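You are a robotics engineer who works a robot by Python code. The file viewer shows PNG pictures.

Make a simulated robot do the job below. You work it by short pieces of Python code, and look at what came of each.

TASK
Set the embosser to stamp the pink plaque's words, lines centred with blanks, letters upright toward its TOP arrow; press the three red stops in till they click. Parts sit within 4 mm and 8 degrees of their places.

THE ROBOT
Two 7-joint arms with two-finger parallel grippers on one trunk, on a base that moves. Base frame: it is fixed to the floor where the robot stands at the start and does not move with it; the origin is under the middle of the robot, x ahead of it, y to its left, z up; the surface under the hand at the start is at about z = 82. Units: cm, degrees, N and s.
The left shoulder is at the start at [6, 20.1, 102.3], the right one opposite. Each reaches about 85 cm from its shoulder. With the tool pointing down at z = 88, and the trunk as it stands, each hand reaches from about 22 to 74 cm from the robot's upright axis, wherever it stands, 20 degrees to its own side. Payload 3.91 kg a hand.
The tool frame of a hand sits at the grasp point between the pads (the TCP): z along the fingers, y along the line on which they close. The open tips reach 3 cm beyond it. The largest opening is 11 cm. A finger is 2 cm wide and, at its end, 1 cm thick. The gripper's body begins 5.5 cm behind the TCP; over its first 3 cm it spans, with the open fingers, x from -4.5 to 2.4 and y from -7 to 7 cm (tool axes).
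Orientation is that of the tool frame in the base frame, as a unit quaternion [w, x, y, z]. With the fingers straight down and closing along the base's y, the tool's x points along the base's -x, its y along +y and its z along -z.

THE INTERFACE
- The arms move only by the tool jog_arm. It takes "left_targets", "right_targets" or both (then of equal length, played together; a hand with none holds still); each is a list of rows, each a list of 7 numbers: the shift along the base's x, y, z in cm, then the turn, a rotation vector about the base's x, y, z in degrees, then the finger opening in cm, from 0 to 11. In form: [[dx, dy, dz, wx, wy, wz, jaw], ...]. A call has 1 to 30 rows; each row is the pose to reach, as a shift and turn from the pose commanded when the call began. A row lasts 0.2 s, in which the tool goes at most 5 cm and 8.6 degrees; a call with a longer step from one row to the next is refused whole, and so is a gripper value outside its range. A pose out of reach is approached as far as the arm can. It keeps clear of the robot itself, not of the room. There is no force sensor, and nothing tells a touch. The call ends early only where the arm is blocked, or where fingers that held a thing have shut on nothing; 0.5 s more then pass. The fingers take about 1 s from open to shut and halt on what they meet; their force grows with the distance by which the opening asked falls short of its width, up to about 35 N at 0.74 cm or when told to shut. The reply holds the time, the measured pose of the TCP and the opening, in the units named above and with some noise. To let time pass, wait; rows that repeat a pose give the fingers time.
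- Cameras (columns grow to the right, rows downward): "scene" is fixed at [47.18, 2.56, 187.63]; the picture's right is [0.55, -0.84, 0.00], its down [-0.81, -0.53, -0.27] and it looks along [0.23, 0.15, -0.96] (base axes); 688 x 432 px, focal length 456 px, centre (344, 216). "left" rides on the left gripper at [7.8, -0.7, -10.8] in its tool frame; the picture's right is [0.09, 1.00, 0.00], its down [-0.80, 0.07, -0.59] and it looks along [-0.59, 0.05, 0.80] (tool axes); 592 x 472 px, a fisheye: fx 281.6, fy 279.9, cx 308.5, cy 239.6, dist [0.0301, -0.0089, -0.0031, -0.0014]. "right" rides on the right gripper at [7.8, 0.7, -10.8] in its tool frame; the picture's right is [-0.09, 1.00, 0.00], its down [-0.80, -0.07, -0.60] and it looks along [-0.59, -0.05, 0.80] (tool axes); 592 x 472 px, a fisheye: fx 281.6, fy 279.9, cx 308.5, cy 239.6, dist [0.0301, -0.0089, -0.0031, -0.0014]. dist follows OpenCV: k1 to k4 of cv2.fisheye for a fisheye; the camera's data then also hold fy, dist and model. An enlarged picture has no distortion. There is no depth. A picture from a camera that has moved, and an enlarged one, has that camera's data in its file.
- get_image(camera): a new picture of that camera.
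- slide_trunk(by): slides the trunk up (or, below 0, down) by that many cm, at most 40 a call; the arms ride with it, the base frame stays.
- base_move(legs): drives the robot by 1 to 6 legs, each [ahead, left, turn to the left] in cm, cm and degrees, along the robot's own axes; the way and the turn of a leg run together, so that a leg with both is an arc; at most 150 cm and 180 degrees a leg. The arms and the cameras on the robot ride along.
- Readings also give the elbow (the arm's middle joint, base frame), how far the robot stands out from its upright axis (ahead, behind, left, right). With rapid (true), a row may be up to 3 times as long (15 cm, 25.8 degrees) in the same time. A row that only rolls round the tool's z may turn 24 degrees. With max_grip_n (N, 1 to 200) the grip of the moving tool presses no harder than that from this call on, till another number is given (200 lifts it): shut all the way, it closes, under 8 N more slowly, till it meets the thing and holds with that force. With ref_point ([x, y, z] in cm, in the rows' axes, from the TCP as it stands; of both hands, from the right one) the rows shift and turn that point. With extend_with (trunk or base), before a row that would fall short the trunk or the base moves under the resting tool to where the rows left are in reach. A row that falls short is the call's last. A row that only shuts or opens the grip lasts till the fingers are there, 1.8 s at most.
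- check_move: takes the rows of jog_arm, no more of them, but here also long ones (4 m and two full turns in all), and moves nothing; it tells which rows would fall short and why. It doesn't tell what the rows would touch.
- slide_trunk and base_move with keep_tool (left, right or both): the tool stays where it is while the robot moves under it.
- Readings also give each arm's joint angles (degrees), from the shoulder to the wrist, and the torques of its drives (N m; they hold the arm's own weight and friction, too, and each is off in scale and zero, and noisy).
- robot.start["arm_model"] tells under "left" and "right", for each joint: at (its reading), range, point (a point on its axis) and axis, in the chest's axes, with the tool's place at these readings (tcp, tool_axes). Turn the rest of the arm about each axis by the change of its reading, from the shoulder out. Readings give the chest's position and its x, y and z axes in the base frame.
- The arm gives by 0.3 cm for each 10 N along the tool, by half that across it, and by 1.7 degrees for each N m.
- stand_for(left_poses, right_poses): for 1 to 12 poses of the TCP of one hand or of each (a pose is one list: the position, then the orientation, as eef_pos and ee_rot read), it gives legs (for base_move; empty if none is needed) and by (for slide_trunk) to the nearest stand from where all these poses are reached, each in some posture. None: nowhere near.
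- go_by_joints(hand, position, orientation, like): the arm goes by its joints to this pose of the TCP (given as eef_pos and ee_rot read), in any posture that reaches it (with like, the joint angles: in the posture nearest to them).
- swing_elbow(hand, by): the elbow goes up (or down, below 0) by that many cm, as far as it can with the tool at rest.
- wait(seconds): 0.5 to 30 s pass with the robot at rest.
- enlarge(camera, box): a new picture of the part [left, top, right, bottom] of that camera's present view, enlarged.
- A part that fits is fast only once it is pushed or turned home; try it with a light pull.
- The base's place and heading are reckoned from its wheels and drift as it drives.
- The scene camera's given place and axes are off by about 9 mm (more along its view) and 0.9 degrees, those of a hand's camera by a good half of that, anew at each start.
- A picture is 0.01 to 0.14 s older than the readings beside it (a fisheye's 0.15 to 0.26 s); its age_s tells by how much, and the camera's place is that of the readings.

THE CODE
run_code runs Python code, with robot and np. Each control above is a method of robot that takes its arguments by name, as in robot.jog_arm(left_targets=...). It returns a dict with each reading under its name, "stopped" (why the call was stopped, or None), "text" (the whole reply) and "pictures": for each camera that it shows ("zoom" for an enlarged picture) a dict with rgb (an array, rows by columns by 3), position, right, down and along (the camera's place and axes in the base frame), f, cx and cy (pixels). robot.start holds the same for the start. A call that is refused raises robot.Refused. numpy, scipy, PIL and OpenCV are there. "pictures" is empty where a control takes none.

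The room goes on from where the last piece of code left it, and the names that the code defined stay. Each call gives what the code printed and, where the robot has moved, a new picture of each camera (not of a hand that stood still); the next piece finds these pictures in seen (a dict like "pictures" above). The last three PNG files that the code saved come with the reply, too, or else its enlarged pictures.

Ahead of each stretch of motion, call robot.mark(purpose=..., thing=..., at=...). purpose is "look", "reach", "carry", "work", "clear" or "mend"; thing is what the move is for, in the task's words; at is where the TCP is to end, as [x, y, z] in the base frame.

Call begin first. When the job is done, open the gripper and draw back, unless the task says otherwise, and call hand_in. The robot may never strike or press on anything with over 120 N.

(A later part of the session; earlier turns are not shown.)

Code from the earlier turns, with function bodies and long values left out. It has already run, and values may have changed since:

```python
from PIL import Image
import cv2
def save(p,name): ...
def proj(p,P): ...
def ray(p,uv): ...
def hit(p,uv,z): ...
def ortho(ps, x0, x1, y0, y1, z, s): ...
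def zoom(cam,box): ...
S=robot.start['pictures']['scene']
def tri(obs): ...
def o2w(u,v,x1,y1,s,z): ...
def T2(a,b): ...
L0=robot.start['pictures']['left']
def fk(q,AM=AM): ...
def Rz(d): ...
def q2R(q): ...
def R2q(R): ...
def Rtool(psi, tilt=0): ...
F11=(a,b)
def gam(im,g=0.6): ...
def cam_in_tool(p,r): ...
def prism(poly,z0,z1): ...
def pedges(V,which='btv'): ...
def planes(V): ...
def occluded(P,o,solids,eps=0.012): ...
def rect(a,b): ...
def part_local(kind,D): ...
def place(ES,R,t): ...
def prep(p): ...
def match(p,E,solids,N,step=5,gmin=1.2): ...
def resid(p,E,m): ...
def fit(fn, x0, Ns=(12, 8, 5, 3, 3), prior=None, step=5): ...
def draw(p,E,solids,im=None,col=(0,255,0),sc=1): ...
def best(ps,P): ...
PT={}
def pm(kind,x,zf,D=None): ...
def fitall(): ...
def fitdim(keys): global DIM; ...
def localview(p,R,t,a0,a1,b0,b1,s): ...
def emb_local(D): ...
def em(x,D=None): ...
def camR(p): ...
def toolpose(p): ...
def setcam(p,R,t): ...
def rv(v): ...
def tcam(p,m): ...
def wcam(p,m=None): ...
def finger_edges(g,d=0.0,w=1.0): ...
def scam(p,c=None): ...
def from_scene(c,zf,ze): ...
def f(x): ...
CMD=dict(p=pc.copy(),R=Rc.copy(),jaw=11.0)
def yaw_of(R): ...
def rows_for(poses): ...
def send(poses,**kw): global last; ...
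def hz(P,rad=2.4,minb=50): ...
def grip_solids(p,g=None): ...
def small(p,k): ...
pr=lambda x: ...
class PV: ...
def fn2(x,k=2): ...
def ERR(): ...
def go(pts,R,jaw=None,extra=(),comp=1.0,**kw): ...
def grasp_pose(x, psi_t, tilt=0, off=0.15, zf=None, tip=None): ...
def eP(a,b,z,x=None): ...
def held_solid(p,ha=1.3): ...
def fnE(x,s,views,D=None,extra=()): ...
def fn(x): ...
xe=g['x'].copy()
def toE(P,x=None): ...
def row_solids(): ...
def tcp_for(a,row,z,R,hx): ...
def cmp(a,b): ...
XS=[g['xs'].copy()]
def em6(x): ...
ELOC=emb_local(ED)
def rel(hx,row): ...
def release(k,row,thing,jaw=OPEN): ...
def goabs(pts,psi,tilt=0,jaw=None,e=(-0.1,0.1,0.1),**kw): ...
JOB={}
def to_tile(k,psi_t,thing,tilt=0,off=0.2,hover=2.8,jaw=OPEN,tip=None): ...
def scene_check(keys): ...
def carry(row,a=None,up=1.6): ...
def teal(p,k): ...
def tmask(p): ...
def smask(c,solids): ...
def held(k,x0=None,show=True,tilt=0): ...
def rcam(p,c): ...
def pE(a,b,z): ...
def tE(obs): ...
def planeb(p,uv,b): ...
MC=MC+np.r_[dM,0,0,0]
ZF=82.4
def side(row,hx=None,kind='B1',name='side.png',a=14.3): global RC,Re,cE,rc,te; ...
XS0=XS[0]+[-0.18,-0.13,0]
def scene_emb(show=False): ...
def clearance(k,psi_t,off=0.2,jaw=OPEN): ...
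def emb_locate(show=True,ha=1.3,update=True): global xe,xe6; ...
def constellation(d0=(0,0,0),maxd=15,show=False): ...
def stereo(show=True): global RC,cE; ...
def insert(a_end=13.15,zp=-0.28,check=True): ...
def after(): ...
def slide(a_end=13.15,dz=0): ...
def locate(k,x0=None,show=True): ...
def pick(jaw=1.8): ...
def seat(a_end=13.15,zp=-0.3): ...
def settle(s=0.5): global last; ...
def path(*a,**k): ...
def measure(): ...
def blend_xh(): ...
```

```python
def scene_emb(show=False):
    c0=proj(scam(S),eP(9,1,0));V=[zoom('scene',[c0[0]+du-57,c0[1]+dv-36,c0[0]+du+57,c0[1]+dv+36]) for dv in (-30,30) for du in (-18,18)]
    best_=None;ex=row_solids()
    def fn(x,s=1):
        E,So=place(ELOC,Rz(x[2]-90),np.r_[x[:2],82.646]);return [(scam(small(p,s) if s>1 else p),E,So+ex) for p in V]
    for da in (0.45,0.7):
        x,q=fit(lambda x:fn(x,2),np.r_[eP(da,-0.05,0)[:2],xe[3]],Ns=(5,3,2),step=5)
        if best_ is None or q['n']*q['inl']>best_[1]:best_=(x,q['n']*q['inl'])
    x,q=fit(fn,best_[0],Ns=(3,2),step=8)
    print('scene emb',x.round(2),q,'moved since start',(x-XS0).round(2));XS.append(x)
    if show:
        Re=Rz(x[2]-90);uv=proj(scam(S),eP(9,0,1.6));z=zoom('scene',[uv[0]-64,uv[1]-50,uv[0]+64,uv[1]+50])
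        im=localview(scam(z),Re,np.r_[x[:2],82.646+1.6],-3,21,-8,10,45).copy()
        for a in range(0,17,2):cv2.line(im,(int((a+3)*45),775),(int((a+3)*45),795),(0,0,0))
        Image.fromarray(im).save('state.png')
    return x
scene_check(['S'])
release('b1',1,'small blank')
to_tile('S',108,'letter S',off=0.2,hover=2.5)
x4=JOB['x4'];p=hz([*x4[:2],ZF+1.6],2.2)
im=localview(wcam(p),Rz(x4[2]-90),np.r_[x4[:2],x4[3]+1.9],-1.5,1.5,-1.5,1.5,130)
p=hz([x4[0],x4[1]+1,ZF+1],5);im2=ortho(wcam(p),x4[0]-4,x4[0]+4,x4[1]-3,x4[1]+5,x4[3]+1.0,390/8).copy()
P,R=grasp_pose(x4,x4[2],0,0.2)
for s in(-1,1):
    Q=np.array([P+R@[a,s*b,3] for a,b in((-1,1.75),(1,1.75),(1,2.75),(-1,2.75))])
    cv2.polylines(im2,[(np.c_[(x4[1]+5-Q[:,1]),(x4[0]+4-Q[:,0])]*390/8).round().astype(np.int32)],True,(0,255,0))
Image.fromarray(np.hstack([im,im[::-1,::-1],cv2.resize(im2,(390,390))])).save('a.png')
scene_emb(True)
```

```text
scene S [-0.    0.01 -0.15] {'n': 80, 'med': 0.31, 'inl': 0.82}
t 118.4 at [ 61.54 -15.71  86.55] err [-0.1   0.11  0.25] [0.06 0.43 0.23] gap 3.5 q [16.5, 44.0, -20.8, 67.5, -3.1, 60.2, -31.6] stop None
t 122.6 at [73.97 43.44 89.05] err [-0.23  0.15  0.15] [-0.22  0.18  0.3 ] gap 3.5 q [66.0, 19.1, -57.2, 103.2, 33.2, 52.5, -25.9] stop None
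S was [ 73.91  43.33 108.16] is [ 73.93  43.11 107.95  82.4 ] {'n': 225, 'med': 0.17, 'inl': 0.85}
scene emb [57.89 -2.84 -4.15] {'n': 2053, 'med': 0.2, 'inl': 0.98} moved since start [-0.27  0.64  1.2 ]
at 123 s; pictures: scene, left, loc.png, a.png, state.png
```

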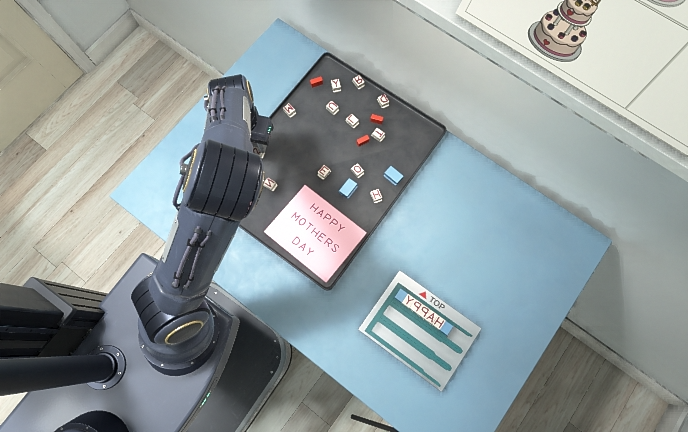

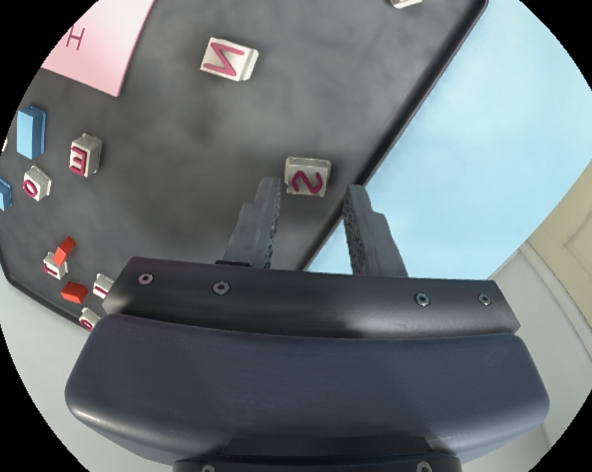

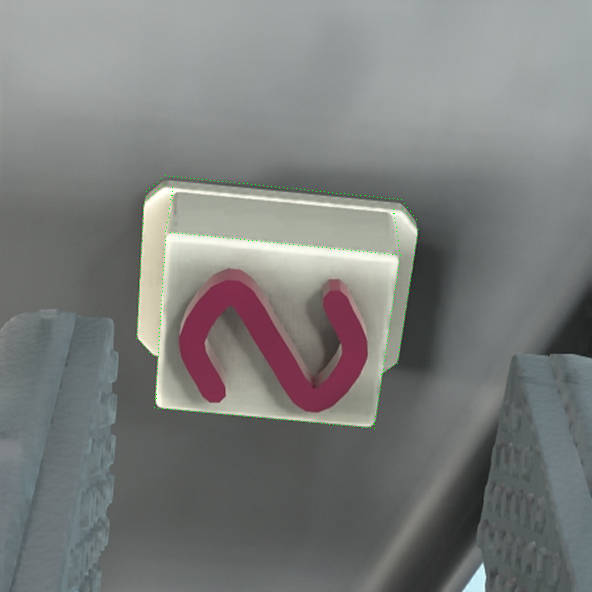

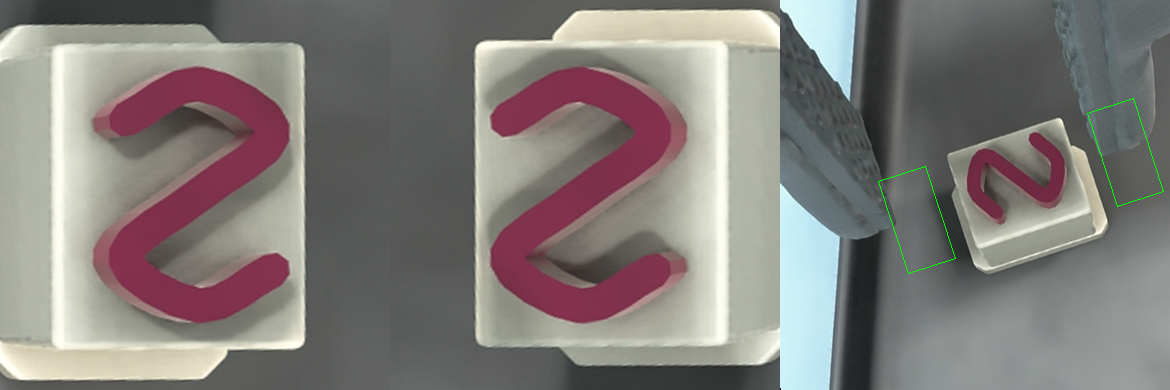

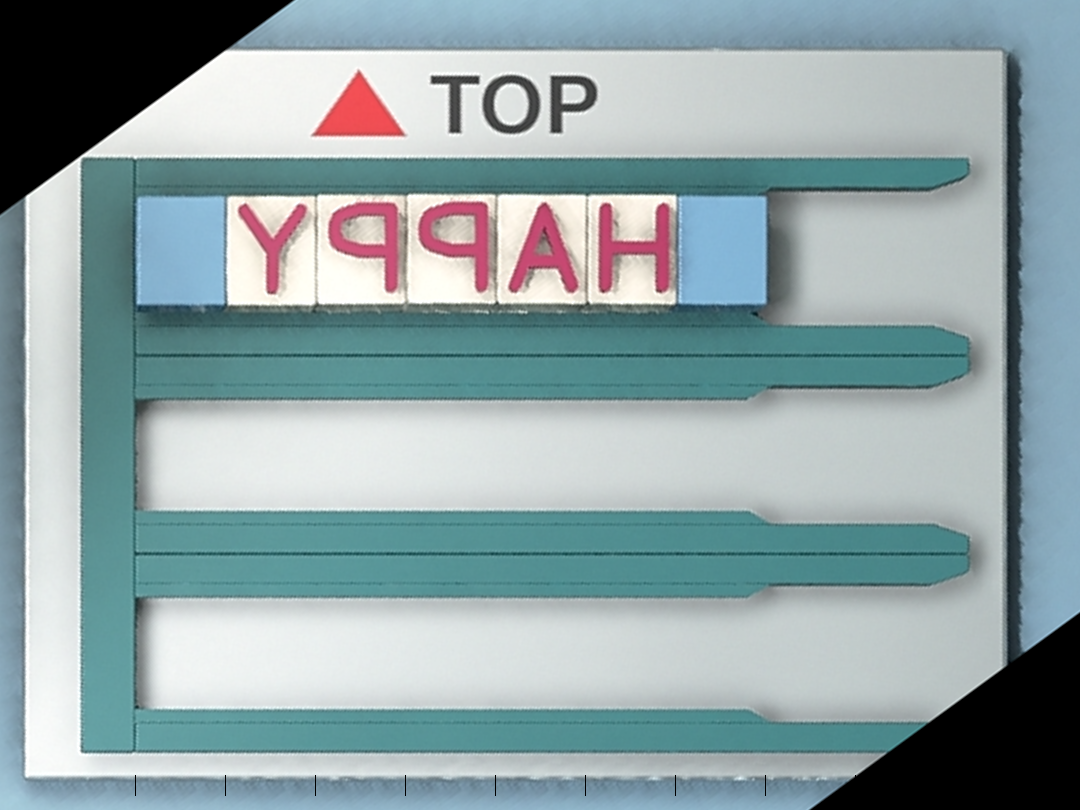

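```python
def sync():
    global xe
    x=XS[-1];xe=np.array([x[0]+0.15,x[1]+0.62,82.68,x[2]-0.05])
def pick(jaw=1.8):
    k=JOB['k'];x4=JOB['x4'];assert abs(x4[3]-ZF)<0.6 and JOB['q']['n']>150 and JOB['q']['inl']>0.75,'poor fit'
    zf=max(x4[3],82.28)
    P,R=grasp_pose(x4,x4[2]+JOB['dpsi'],JOB['tilt'],JOB['off'],zf=zf,tip=JOB['tip'])
    robot.mark(purpose='reach',thing=JOB['thing'],at=P.tolist())
    r=send(go([P+[0,0,1.5],P],R,blend=0.6,acc=0.6))
    want=R.T@(np.r_[x4[:2],zf+0.03]-P)
    xh,q=held(k,np.r_[want,0,0,0],tilt=JOB['tilt']);d=R@(xh[:3]-want);print('left to go',d.round(2))
    assert np.linalg.norm(d)<0.7 and q['inl']>0.75,'check before closing'
    rows=[]
    if d[2]>0.1 or d[2]<-0.17 or np.linalg.norm(d[:2])>0.3: rows=[(CMD['p']+d*[1,1,1 if d[2]>0 else 0.6],CMD['R'],CMD['jaw']-0.4)]
    r=send(rows+[((rows[0][0] if rows else CMD['p']),CMD['R'],jaw)])
    assert abs(r['left_finger_gap']-(2.9 if PT[k]['kind']=='stop' else 2.3))<0.25,'bad grip'
    xh,q=held(k,np.r_[(want if rows else xh[:3])*[1,0,1],0,0,0],tilt=JOB['tilt']);JOB['h0']=xh[:3]
def put(a_end=13.1):
    # the plate's height in commanded terms guards against an old picture
    stale=max(0,82.5-(xe[2]-ERR()[0][2]));print('stale',round(stale,2))
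    if PT[JOB['k']]['kind']=='L': blend_xh();zp=-0.32
    else: JOB['xh'][1]=0.01;zp=-0.24
    assert JOB['tilt'] or JOB['h0'][2]>3.88,'held too deep'
    insert(a_end,zp=zp+stale)
sync();pick();carry(0);put()
```

```text
t 123.9 at [74.25 43.1  86.37] err [-0.1   0.08  0.01] [-0.17 -0.08  0.3 ] gap 3.5 q [68.2, 22.4, -54.2, 104.4, 37.2, 48.8, -28.7] stop None
held S [ 0.13  0.11  4.25  0.65 -1.42  0.13] {'n': 263, 'med': 0.14, 'inl': 0.93}
left to go [ 0.03  0.12 -0.18]
t 125.4 at [74.21 43.34 86.36] err [-0.17  0.2   0.12] [0.09 0.07 0.3 ] gap 2.3 q [68.5, 22.7, -54.1, 104.1, 37.2, 49.0, -28.8] stop None
held S [ 0.32 -0.01  3.89 -0.03 -0.11  0.11] {'n': 212, 'med': 0.13, 'inl': 0.96}
t 129.7 at [ 56.51 -21.76  88.31] err [-0.19  0.17  0.23] [-0.18 -0.07  0.26] gap 2.3 q [12.2, 50.0, -17.1, 55.8, -5.9, 67.4, -22.0] stop None
held S [ 0.18 -0.02  4.11  1.07 -1.44  0.44] {'n': 202, 'med': 0.14, 'inl': 0.95}
emb [58.16 -2.17 82.69 -4.16  0.05 -0.13] {'n': 3604, 'med': 0.21, 'inl': 0.97} coarse -0.05 0.15 bay shift [-0.06  0.12  0.01]
rel [19.5  -0.23  1.5 ]
stale 0.05
t 132.0 at [ 57.17 -15.73  86.85] err [-0.2  -0.13  0.6 ] [-0.38 -0.11 -0.02] gap 2.3 q [12.8, 41.5, -17.9, 74.3, -7.4, 56.6, -23.9] stop None
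emb [58.19 -2.24 82.75 -4.15  0.02  0.11] {'n': 2024, 'med': 0.23, 'inl': 0.95} coarse -0.05 0.05 bay shift [0.07 0.04 0.07]
END rel [13.34 -0.02  0.03] [-3.82, -16.81, -0.64, -0.92, -0.24, 0.5, -0.01]
side [-0.28  0.99  0.97 -0.27 -0.08  0.34] {'n': 2678, 'med': 0.43, 'inl': 0.87}
at 132 s; pictures: scene, left, held.png, emb.png, side.png
```

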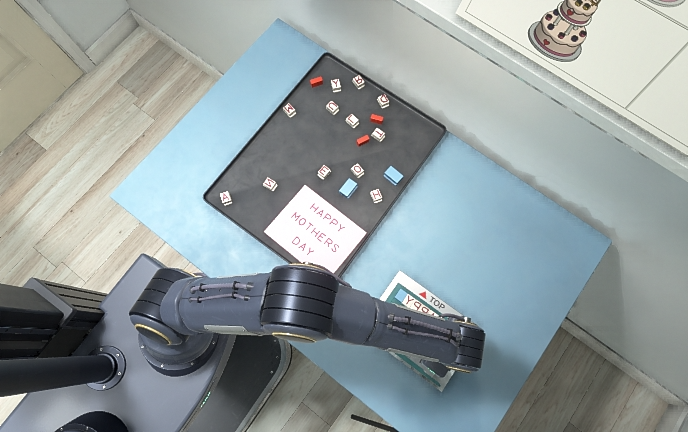

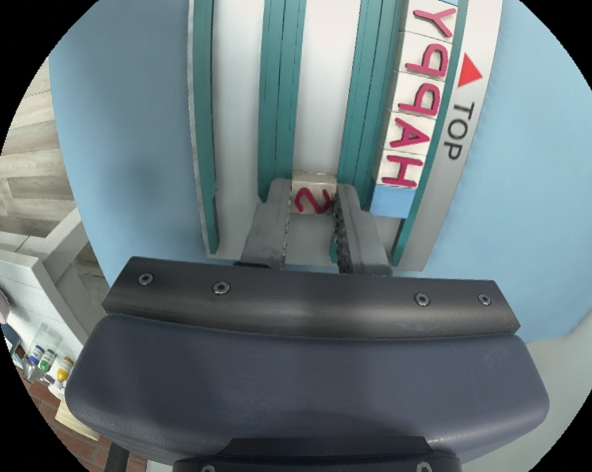

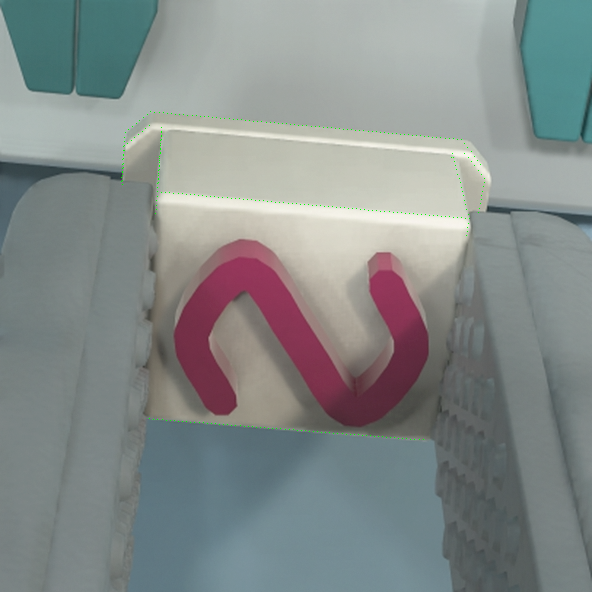

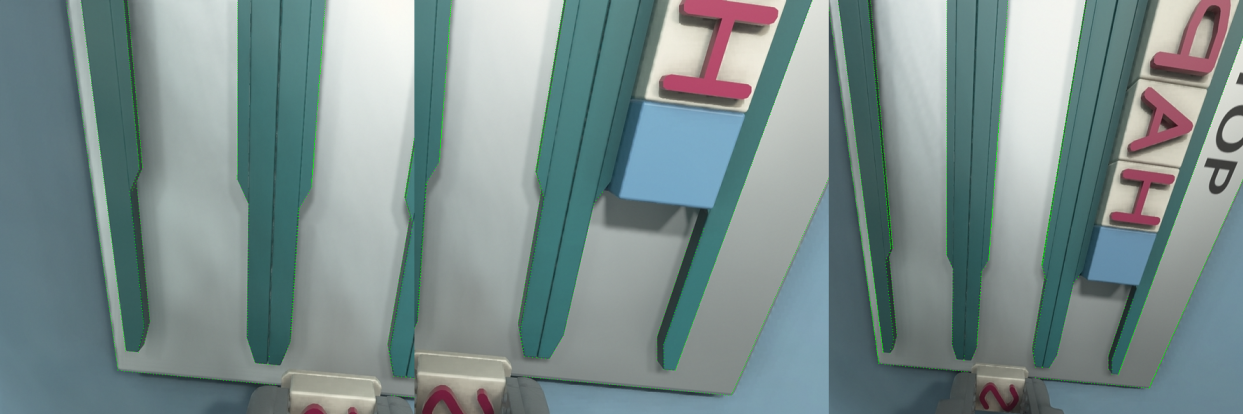

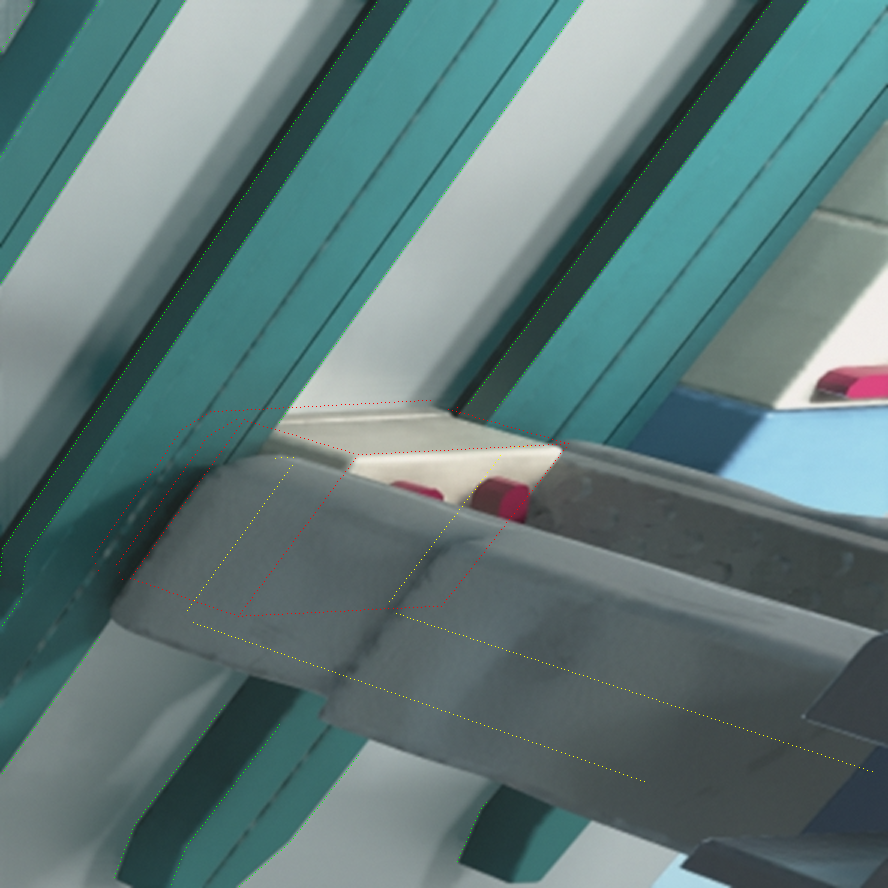

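```python
a=zoom('scene',[550,295,688,420]);b=zoom('scene',[110,0,260,100])
Image.fromarray(np.hstack([a['rgb'],b['rgb']])).save('a.png');zw1,zw2=a,b
for t in (12,14,16):
    P,R=grasp_pose(PT['R']['x'],65.7,-t,0.05,tip=0.95)
    R2=Rtool(176,-t);h=R.T@(np.r_[PT['R']['x'][:2],ZF]-P);T=tcp_for(19.35,0,1.6,R2,h)
    print(t,robot.check_move(left_targets=rows_for([(CMD['p']+[0,0,5],CMD['R'],3),(P+[0,0,4],R,3),(P,R,3),(P+[0,0,4],R,3),(T+[0,0,2.5],R2,3),(T,R2,3)]))['text'])
    print([ (P+R@[-4.5,s*7,-5.5]).round(1) for s in(-1,1)])
```

```text
12 left hand would fall short: row 5, 6 (row 5: joint 7 at its end (1 is at the shoulder); short by 3.7 cm and 12.0 degrees; another posture of the arm reaches the last pose; with extend_with the robot looks for a place from which the rows are in reach)
[array([103.3,  25. ,  92.8]), array([109.1,  37.8,  92.8])]
14 left hand would fall short: row 5, 6 (row 5: joint 7 at its end (1 is at the shoulder); short by 4.0 cm and 13.0 degrees; another posture of the arm reaches the last pose; with extend_with the robot looks for a place from which the rows are in reach)
[array([103. ,  25.1,  92.9]), array([108.8,  37.9,  92.9])]
16 left hand would fall short: row 5, 6 (row 5: joint 7 at its end (1 is at the shoulder); short by 4.7 cm and 15.0 degrees; another posture of the arm reaches the last pose; with extend_with the robot looks for a place from which the rows are in reach)
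[array([102.7,  25.3,  93. ]), array([108.5,  38. ,  93. ])]
at 132 s; pictures: scene, a.png
```

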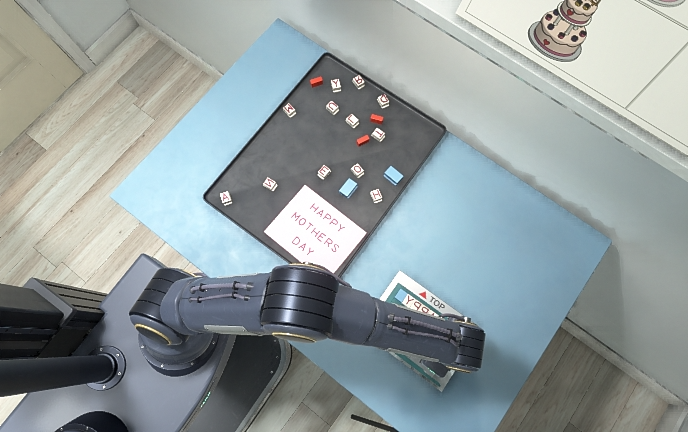

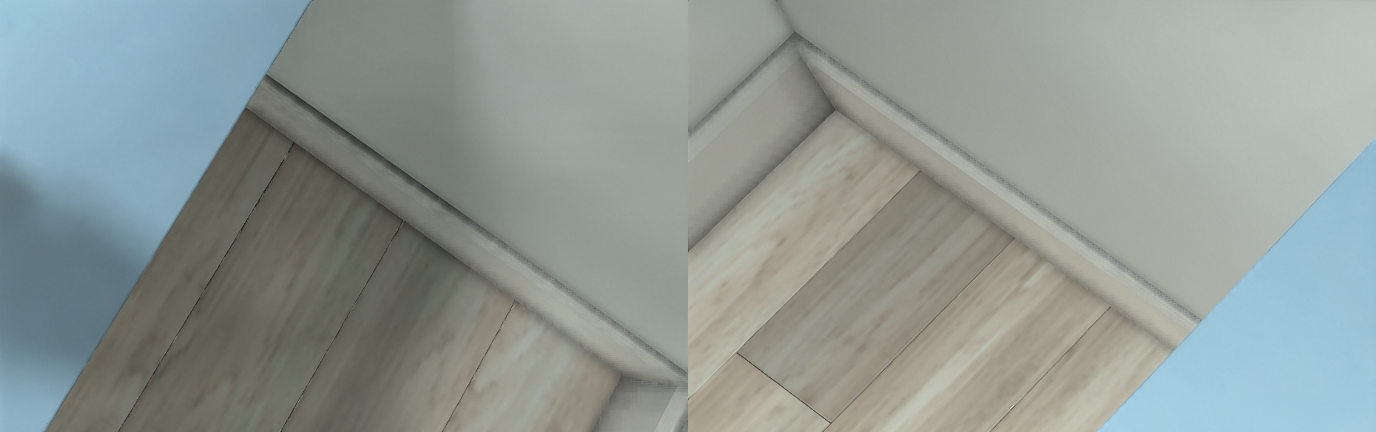

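```python
A=hit(scam(zw1),[[246,108],[618,372]],0.3);B=hit(scam(zw2),[[148,110],[484,351]],0.3);print(A,B)
W=np.vstack([A,B]);co=np.polyfit(W[:,1],W[:,0],1);print(co,np.polyval(co,[25,38]))
d=ray(scam(zw2),(114,55));o=scam(zw2)['position'];t=np.linalg.norm(B[0,:2]-o[:2])/np.linalg.norm(d[:2]);h=(o+d*t)[2];print('skirting h',h,hit(scam(zw2),[[114,55],[107,33],[511,322]],h))
print('table far corners',hit(scam(S),[[277,17],[612,241]],82))
p=F11[0]
for uv in ((105,265),(95,300),(500,285),(520,325),(68,395),(548,405),(100,318),(520,338)):
    c=tcam(L0,MC);d=ray(c,uv);o=c['position'];print(uv,[(o+d*(x-o[0])/d[0]).round(1) for x in (2.4,1.5)])
z=zoom('right',[500,230,592,420]);save(z,'a.png')
z=zoom('left',[0,200,130,340]);save(z,'b.png')
```

```text
[[  97.796  -68.511    0.3  ]
 [  93.589 -115.414    0.3  ]] [[119.528 162.967   0.3  ]
 [114.787 113.114   0.3  ]]
[  0.093 104.276] [106.608 107.821]
skirting h 9.01450394684241 [[119.652 162.912   9.015]
 [121.448 165.336   9.015]
 [115.825 107.546   9.015]]
table far corners [[109.806  62.217  82.   ]
 [ 99.991 -40.175  82.   ]]
(105, 265) [array([ 2.4, -6.2, -6.2]), array([ 1.5, -7.2, -5.3])]
(95, 300) [array([ 2.4, -5.8, -7.5]), array([ 1.5, -6.7, -6.8])]
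(500, 285) [array([ 2.4,  5.7, -5.9]), array([ 1.5,  6.8, -5. ])]
(520, 325) [array([ 2.4,  5.5, -7.5]), array([ 1.5,  6.7, -6.9])]
(68, 395) [array([  2.4,  -5.2, -10. ]), array([ 1.5, -6. , -9.8])]
(548, 405) [array([  2.4,   5.2, -10. ]), array([ 1.5,  6.3, -9.9])]
(100, 318) [array([ 2.4, -5.3, -8. ]), array([ 1.5, -6.1, -7.4])]
(520, 338) [array([ 2.4,  5.3, -8. ]), array([ 1.5,  6.3, -7.4])]
at 132 s; pictures: a.png, b.png
```

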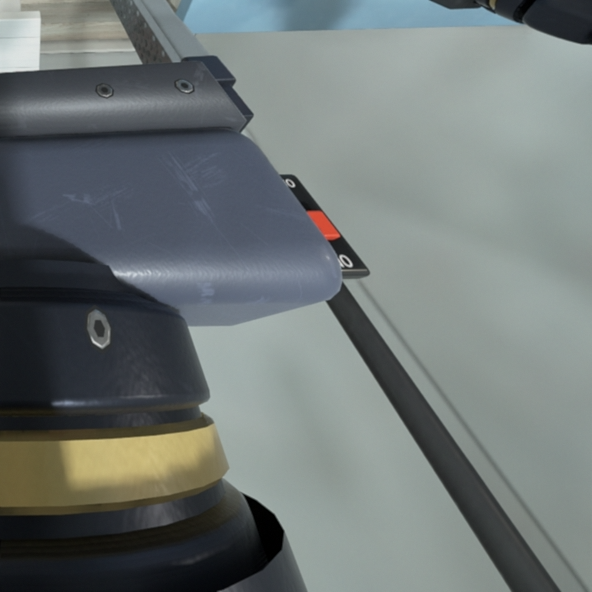

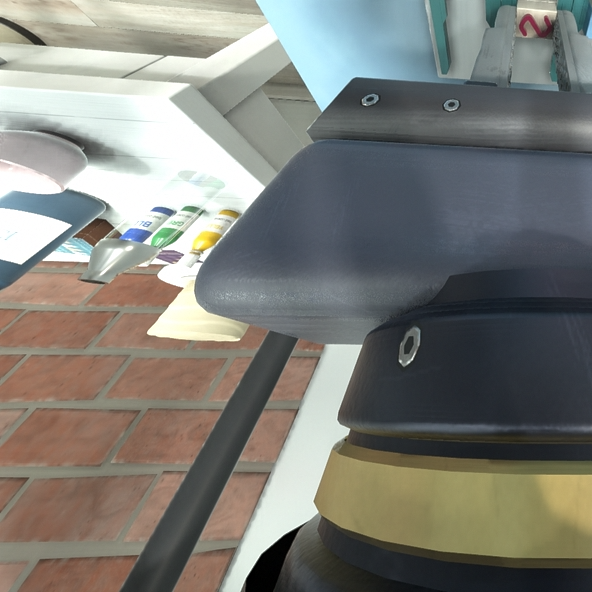

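```python
scene_check(['R'])
release('S',0,'letter S')
to_tile('R',66,'letter R',tilt=-14,off=0.05,hover=2.3,tip=0.97)
scene_emb();sync()
```

```text
scene R [-0.    0.01 -0.03] {'n': 83, 'med': 0.43, 'inl': 0.99}
t 132.8 at [ 57.1  -15.43  86.33] err [-0.26  0.17  0.08] [ 0.08  0.1  -0.1 ] gap 3.48 q [13.0, 41.8, -17.8, 74.3, -7.3, 56.7, -24.0] stop None
t 137.3 at [103.17  32.85  88.86] err [-0.05  0.2   0.14] [-0.03 -0.07  0.09] gap 3.51 q [89.1, 50.6, -25.6, 30.3, 32.2, 70.1, -35.4] stop None
R was [ 103.83   32.44 -114.27] is [ 103.71   32.38 -114.57   82.34] {'n': 224, 'med': 0.31, 'inl': 0.94}
scene emb [57.89 -2.83 -4.16] {'n': 2016, 'med': 0.18, 'inl': 0.98} moved since start [-0.27  0.64  1.19]
at 137 s; pictures: scene, left, loc.png
```

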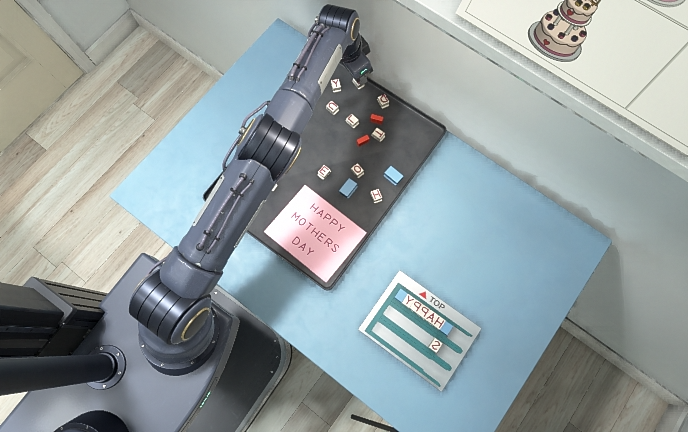

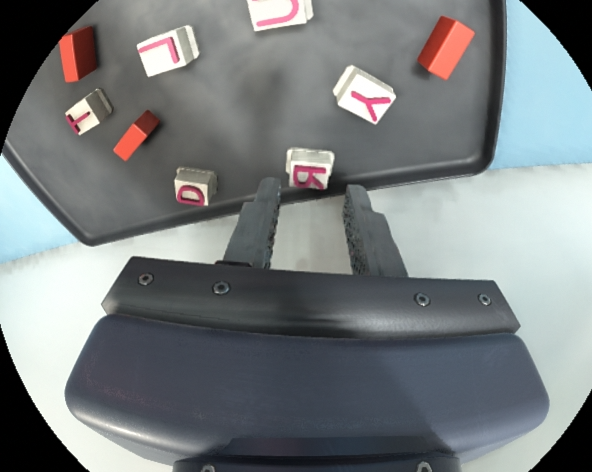

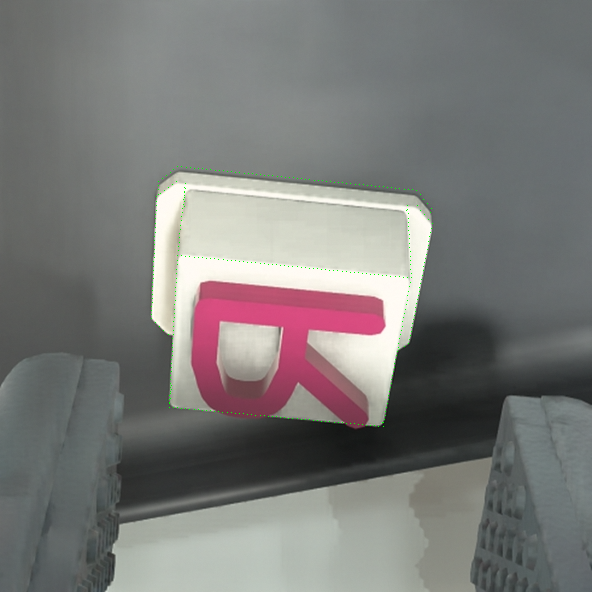

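```python
def low(h,tilt):
    n=Rtool(90,tilt).T[:,2];return min((np.array([s,0,3])-h[:3])@n for s in(-1,1))
pick();print('lowest corner',low(JOB['h0'],JOB['tilt']))
assert low(JOB['h0'],JOB['tilt'])>0.82
carry(0);print('lowest corner',low(JOB['xh'],JOB['tilt']))
```

```text
t 138.5 at [102.94  32.64  86.46] err [-0.11  0.13  0.13] [ 0.   -0.01  0.12] gap 3.51 q [88.7, 51.8, -25.1, 32.4, 32.3, 66.9, -36.7] stop None
held R [ 0.04  0.04  4.38  0.81 -2.1   0.36] {'n': 226, 'med': 0.23, 'inl': 0.96}
left to go [ 0.24 -0.06 -0.16]
t 139.9 at [102.89  32.58  86.42] err [-0.16  0.07  0.1 ] [0.23 0.11 0.07] gap 2.32 q [88.6, 52.0, -25.2, 32.1, 32.2, 67.2, -36.5] stop None
held R [ 0.11  0.02  4.39  0.36  1.52 -0.1 ] {'n': 154, 'med': 0.11, 'inl': 0.97}
lowest corner 1.1305117527283075
t 144.6 at [ 56.53 -22.67  88.52] err [-0.13 -0.1   0.06] [-0.05  0.34 -0.06] gap 2.32 q [5.2, 69.8, -61.3, 30.1, 31.2, 95.4, 147.2] stop None
held R [ 0.21 -0.01  4.13  0.06 -1.18 -0.18] {'n': 163, 'med': 0.1, 'inl': 0.93}
emb [58.13 -2.29 82.53 -4.12 -0.19  0.09] {'n': 584, 'med': 0.17, 'inl': 0.94} coarse 0.25 0.1 bay shift [ 0.07  0.12 -0.15]
rel [19.64 -0.16  1.94]
lowest corner 0.9072676074827193
at 145 s; pictures: scene, left, held.png, emb.png
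```

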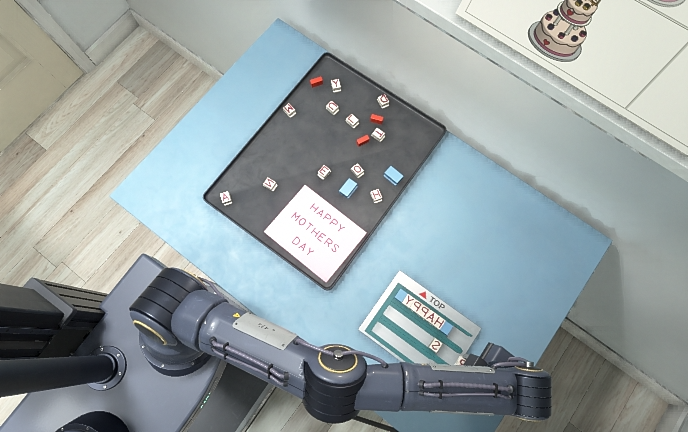

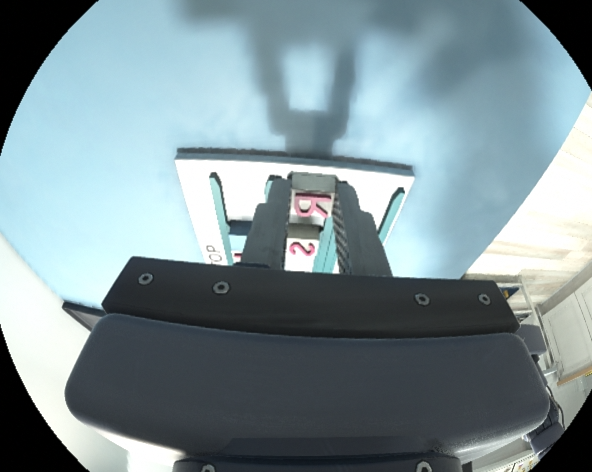

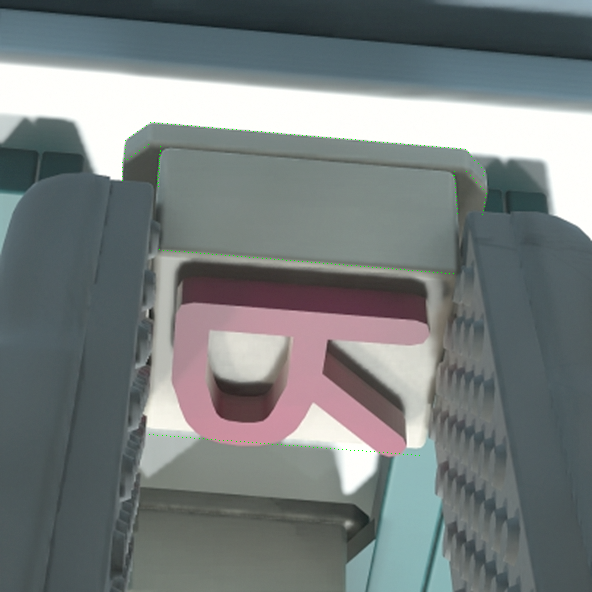

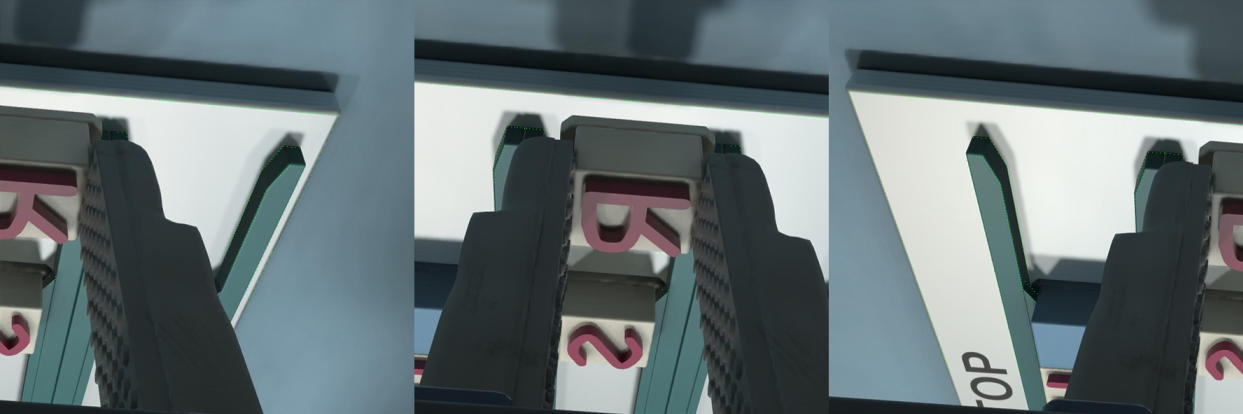

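```python
JOB['xh'][:3]=[0.14,0.01,4.28]
insert(15.7,zp=-0.28)
```

```text
t 146.4 at [ 56.86 -18.82  86.93] err [-0.24 -0.07  0.56] [-0.2  -0.09  0.15] gap 2.32 q [-1.3, 66.6, -64.4, 48.9, 31.6, 85.2, 141.0] stop None
emb [58.08 -2.02 82.72 -4.09 -0.12  0.14] {'n': 791, 'med': 0.25, 'inl': 0.95} coarse -0.3 -0.1 bay shift [-0.27 -0.06  0.2 ]
END rel [15.96 -0.03  0.02] [-6.02, -19.35, -1.99, -1.46, -0.19, 0.36, 0.05]
side [-0.22  1.3   0.83 -0.13  0.    0.54] {'n': 2472, 'med': 0.39, 'inl': 0.83}
at 146 s; pictures: scene, left, side.png
```

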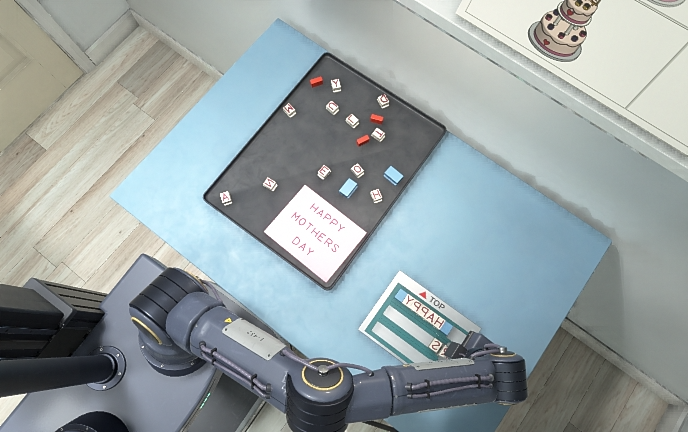

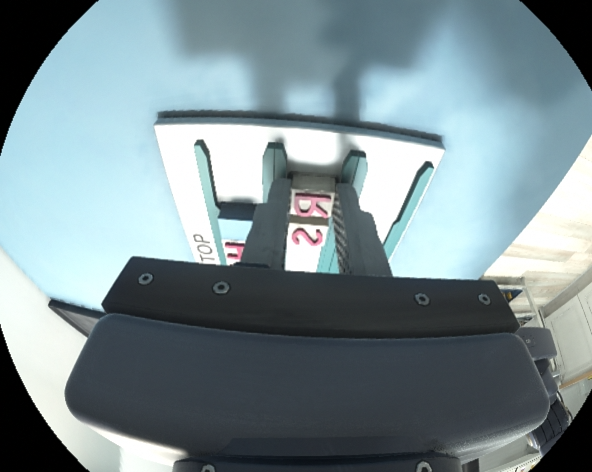

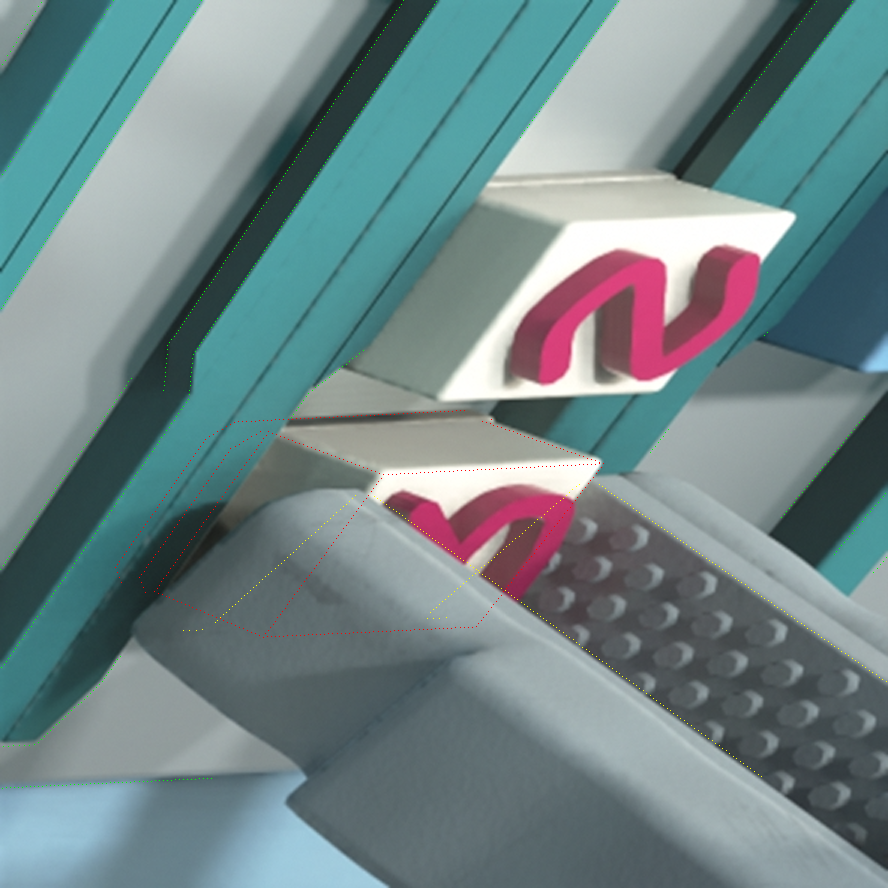

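```python
slide(13.1,dz=0.1)
assert JOB['end'][0]<13.7
scene_check(['E'])
release('R',0,'letter R')
to_tile('E',173,'letter E',off=0.2,hover=2.5)
scene_emb(True);sync()
```

```text
t 148.0 at [ 57.23 -15.82  86.83] err [-0.08  0.07  0.35] [-0.12  0.05  0.09] gap 2.32 q [-4.9, 63.3, -65.3, 59.3, 30.3, 80.3, 137.5] stop None
emb [58.23 -2.17 82.62 -4.18 -0.1  -0.01] {'n': 1114, 'med': 0.36, 'inl': 0.9} coarse 0.25 0.15 bay shift [ 0.14  0.13 -0.11]
END rel [12.8  -0.02  0.02] [-6.59, -21.3, -3.06, -1.72, -0.33, 0.08, -0.02]
side [-0.25  1.19  0.86 -0.34  0.12  0.44] {'n': 2544, 'med': 0.4, 'inl': 0.86}
scene E [-0.    0.01  0.01] {'n': 90, 'med': 0.39, 'inl': 0.91}
t 148.8 at [ 57.21 -15.6   86.59] err [-0.09  0.29  0.12] [0.03 0.02 0.15] gap 3.49 q [-4.9, 63.4, -65.2, 59.8, 30.4, 79.9, 137.3] stop None
t 152.5 at [78.16 26.88 89.15] err [-0.2   0.16  0.25] [ 0.12 -0.11  0.19] gap 3.49 q [36.9, 24.6, -64.3, 97.4, 30.1, 53.5, 66.3] stop None
E was [ 78.24  26.62 173.02] is [ 78.39  26.49 173.14  82.55] {'n': 225, 'med': 0.21, 'inl': 0.8}
scene emb [57.9  -2.82 -4.23] {'n': 1974, 'med': 0.22, 'inl': 0.98} moved since start [-0.27  0.65  1.12]
at 152 s; pictures: scene, left, side.png, loc.png, state.png
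```

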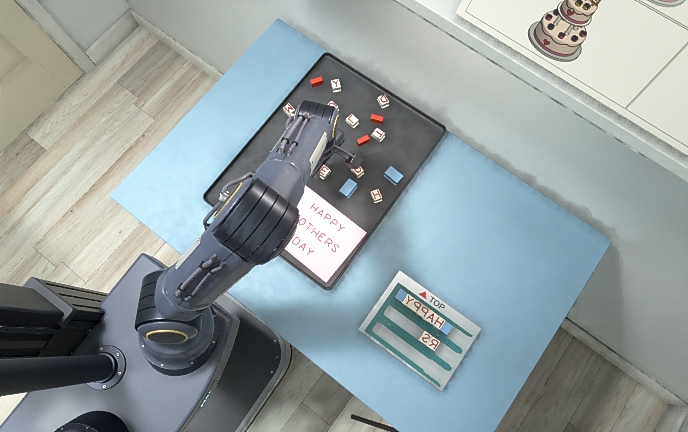

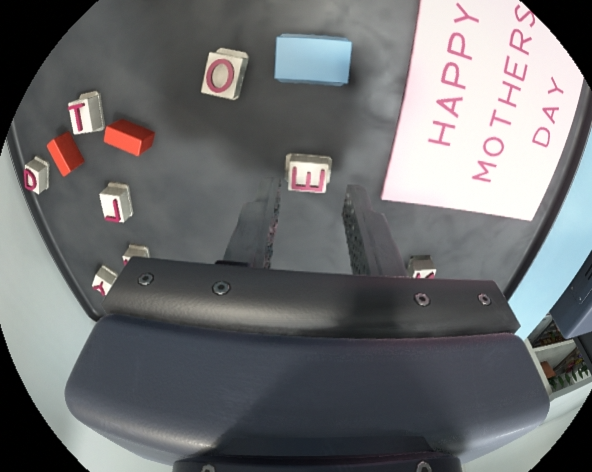

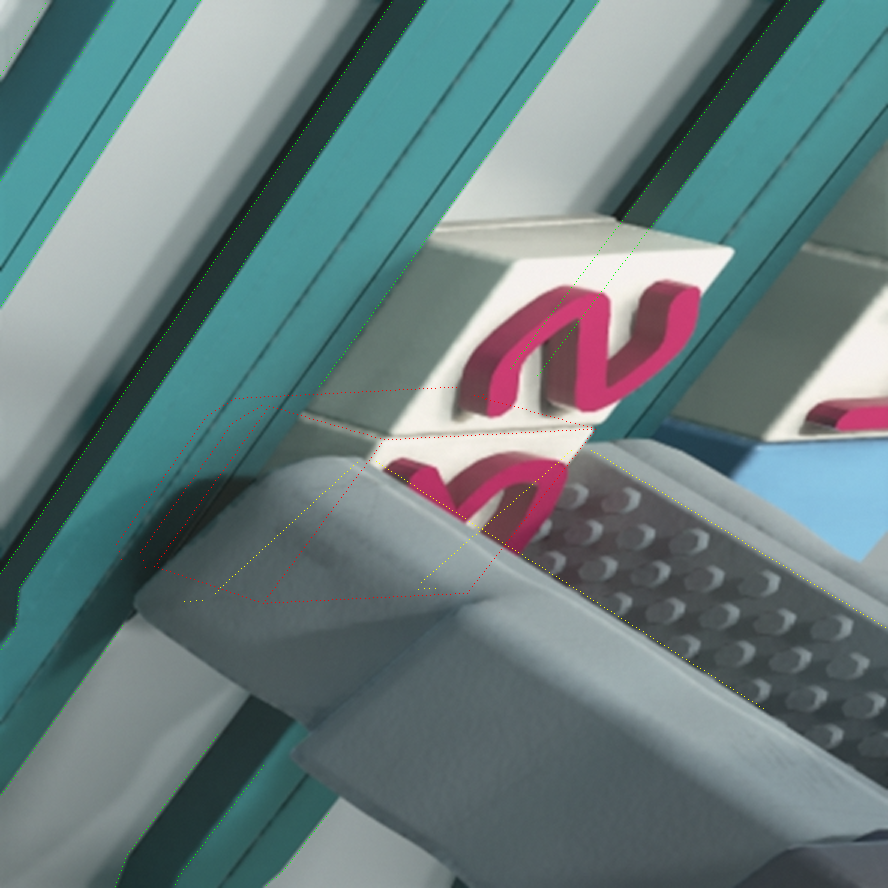

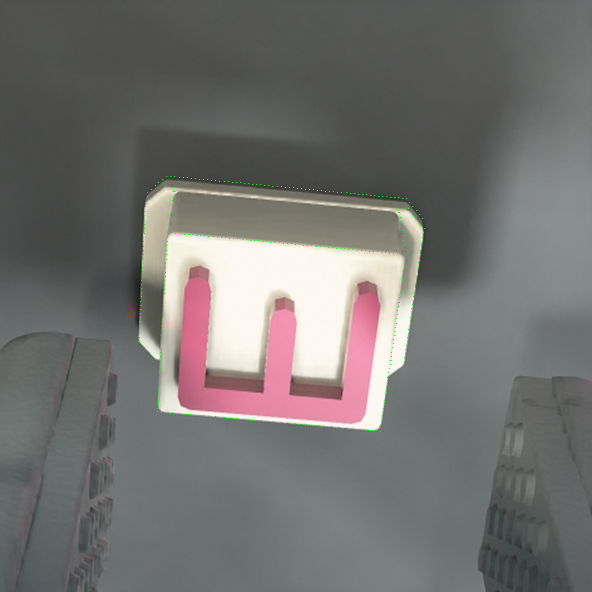

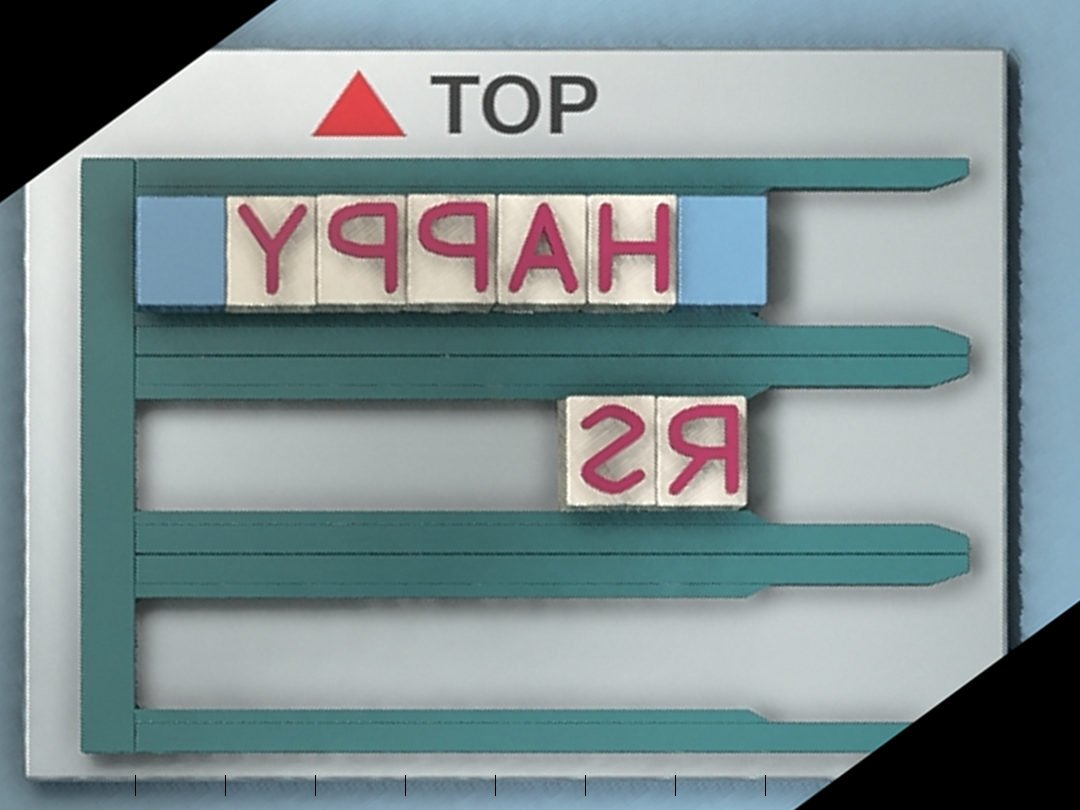

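```python
def blend_xh():
    xh=JOB['xh'].copy();h=JOB['h0']+[-0.05,0,0.12];xh[:3]=0.65*xh[:3]+0.35*h;xh[1]=0.01;JOB['xh']=xh
def put(a_end=13.05):
    stale=max(0,82.55-(xe[2]-ERR()[0][2]));print('stale',round(stale,2))
    if PT[JOB['k']]['kind']=='L': blend_xh();zp=-0.27
    else: JOB['xh'][1]=0.01;zp=-0.2
    assert low(JOB['xh'],JOB['tilt'])>0.93,'held too deep'
    insert(a_end,zp=zp+stale)
pick();carry(0);put()
```

```text
t 153.8 at [78.51 26.77 86.51] err [-0.11  0.24  0.12] [ 0.3  -0.1   0.36] gap 3.49 q [40.5, 28.0, -60.8, 97.7, 33.7, 50.8, 64.1] stop None
held E [ 0.08  0.05  4.24  0.66 -1.46  0.52] {'n': 254, 'med': 0.12, 'inl': 0.98}
left to go [-0.04  0.13 -0.17]
t 155.1 at [78.57 26.59 86.48] err [-0.05  0.06  0.09] [0.38 0.02 0.23] gap 2.31 q [40.4, 28.1, -60.9, 97.5, 33.5, 51.0, 64.3] stop None
held E [ 0.09 -0.03  4.16  1.06 -1.38  0.16] {'n': 193, 'med': 0.07, 'inl': 0.97}
t 160.8 at [ 56.57 -21.52  88.41] err [-0.12  0.17  0.07] [-0.08  0.1   0.32] gap 2.31 q [10.4, 50.0, -21.1, 56.3, -2.5, 67.3, -23.9] stop None
held E [ 0.04 -0.02  4.3   0.88 -1.28  0.15] {'n': 189, 'med': 0.12, 'inl': 0.95}
emb [58.14 -2.18 82.56 -4.18 -0.07 -0.03] {'n': 2711, 'med': 0.24, 'inl': 0.98} coarse -0.1 0.15 bay shift [-0.03  0.12 -0.12]
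rel [19.38 -0.19  1.55]
stale 0.06
t 163.2 at [ 57.12 -15.41  86.88] err [-0.19 -0.01  0.3 ] [-0.19 -0.09 -0.07] gap 2.31 q [10.4, 41.8, -22.0, 74.6, -4.2, 56.4, -25.9] stop None
emb [58.17 -2.17 82.68 -4.33 -0.05  0.06] {'n': 1674, 'med': 0.23, 'inl': 0.95} coarse -0.1 0.0 bay shift [-0.01 -0.01  0.12]
END rel [13.25 -0.03 -0.1 ] [-5.28, -19.13, -0.03, -1.88, 0.0, 0.39, -0.02]
side [-0.23  0.95  0.82 -0.32  0.05  0.4 ] {'n': 2375, 'med': 0.44, 'inl': 0.85}
at 163 s; pictures: scene, left, held.png, emb.png, side.png
```

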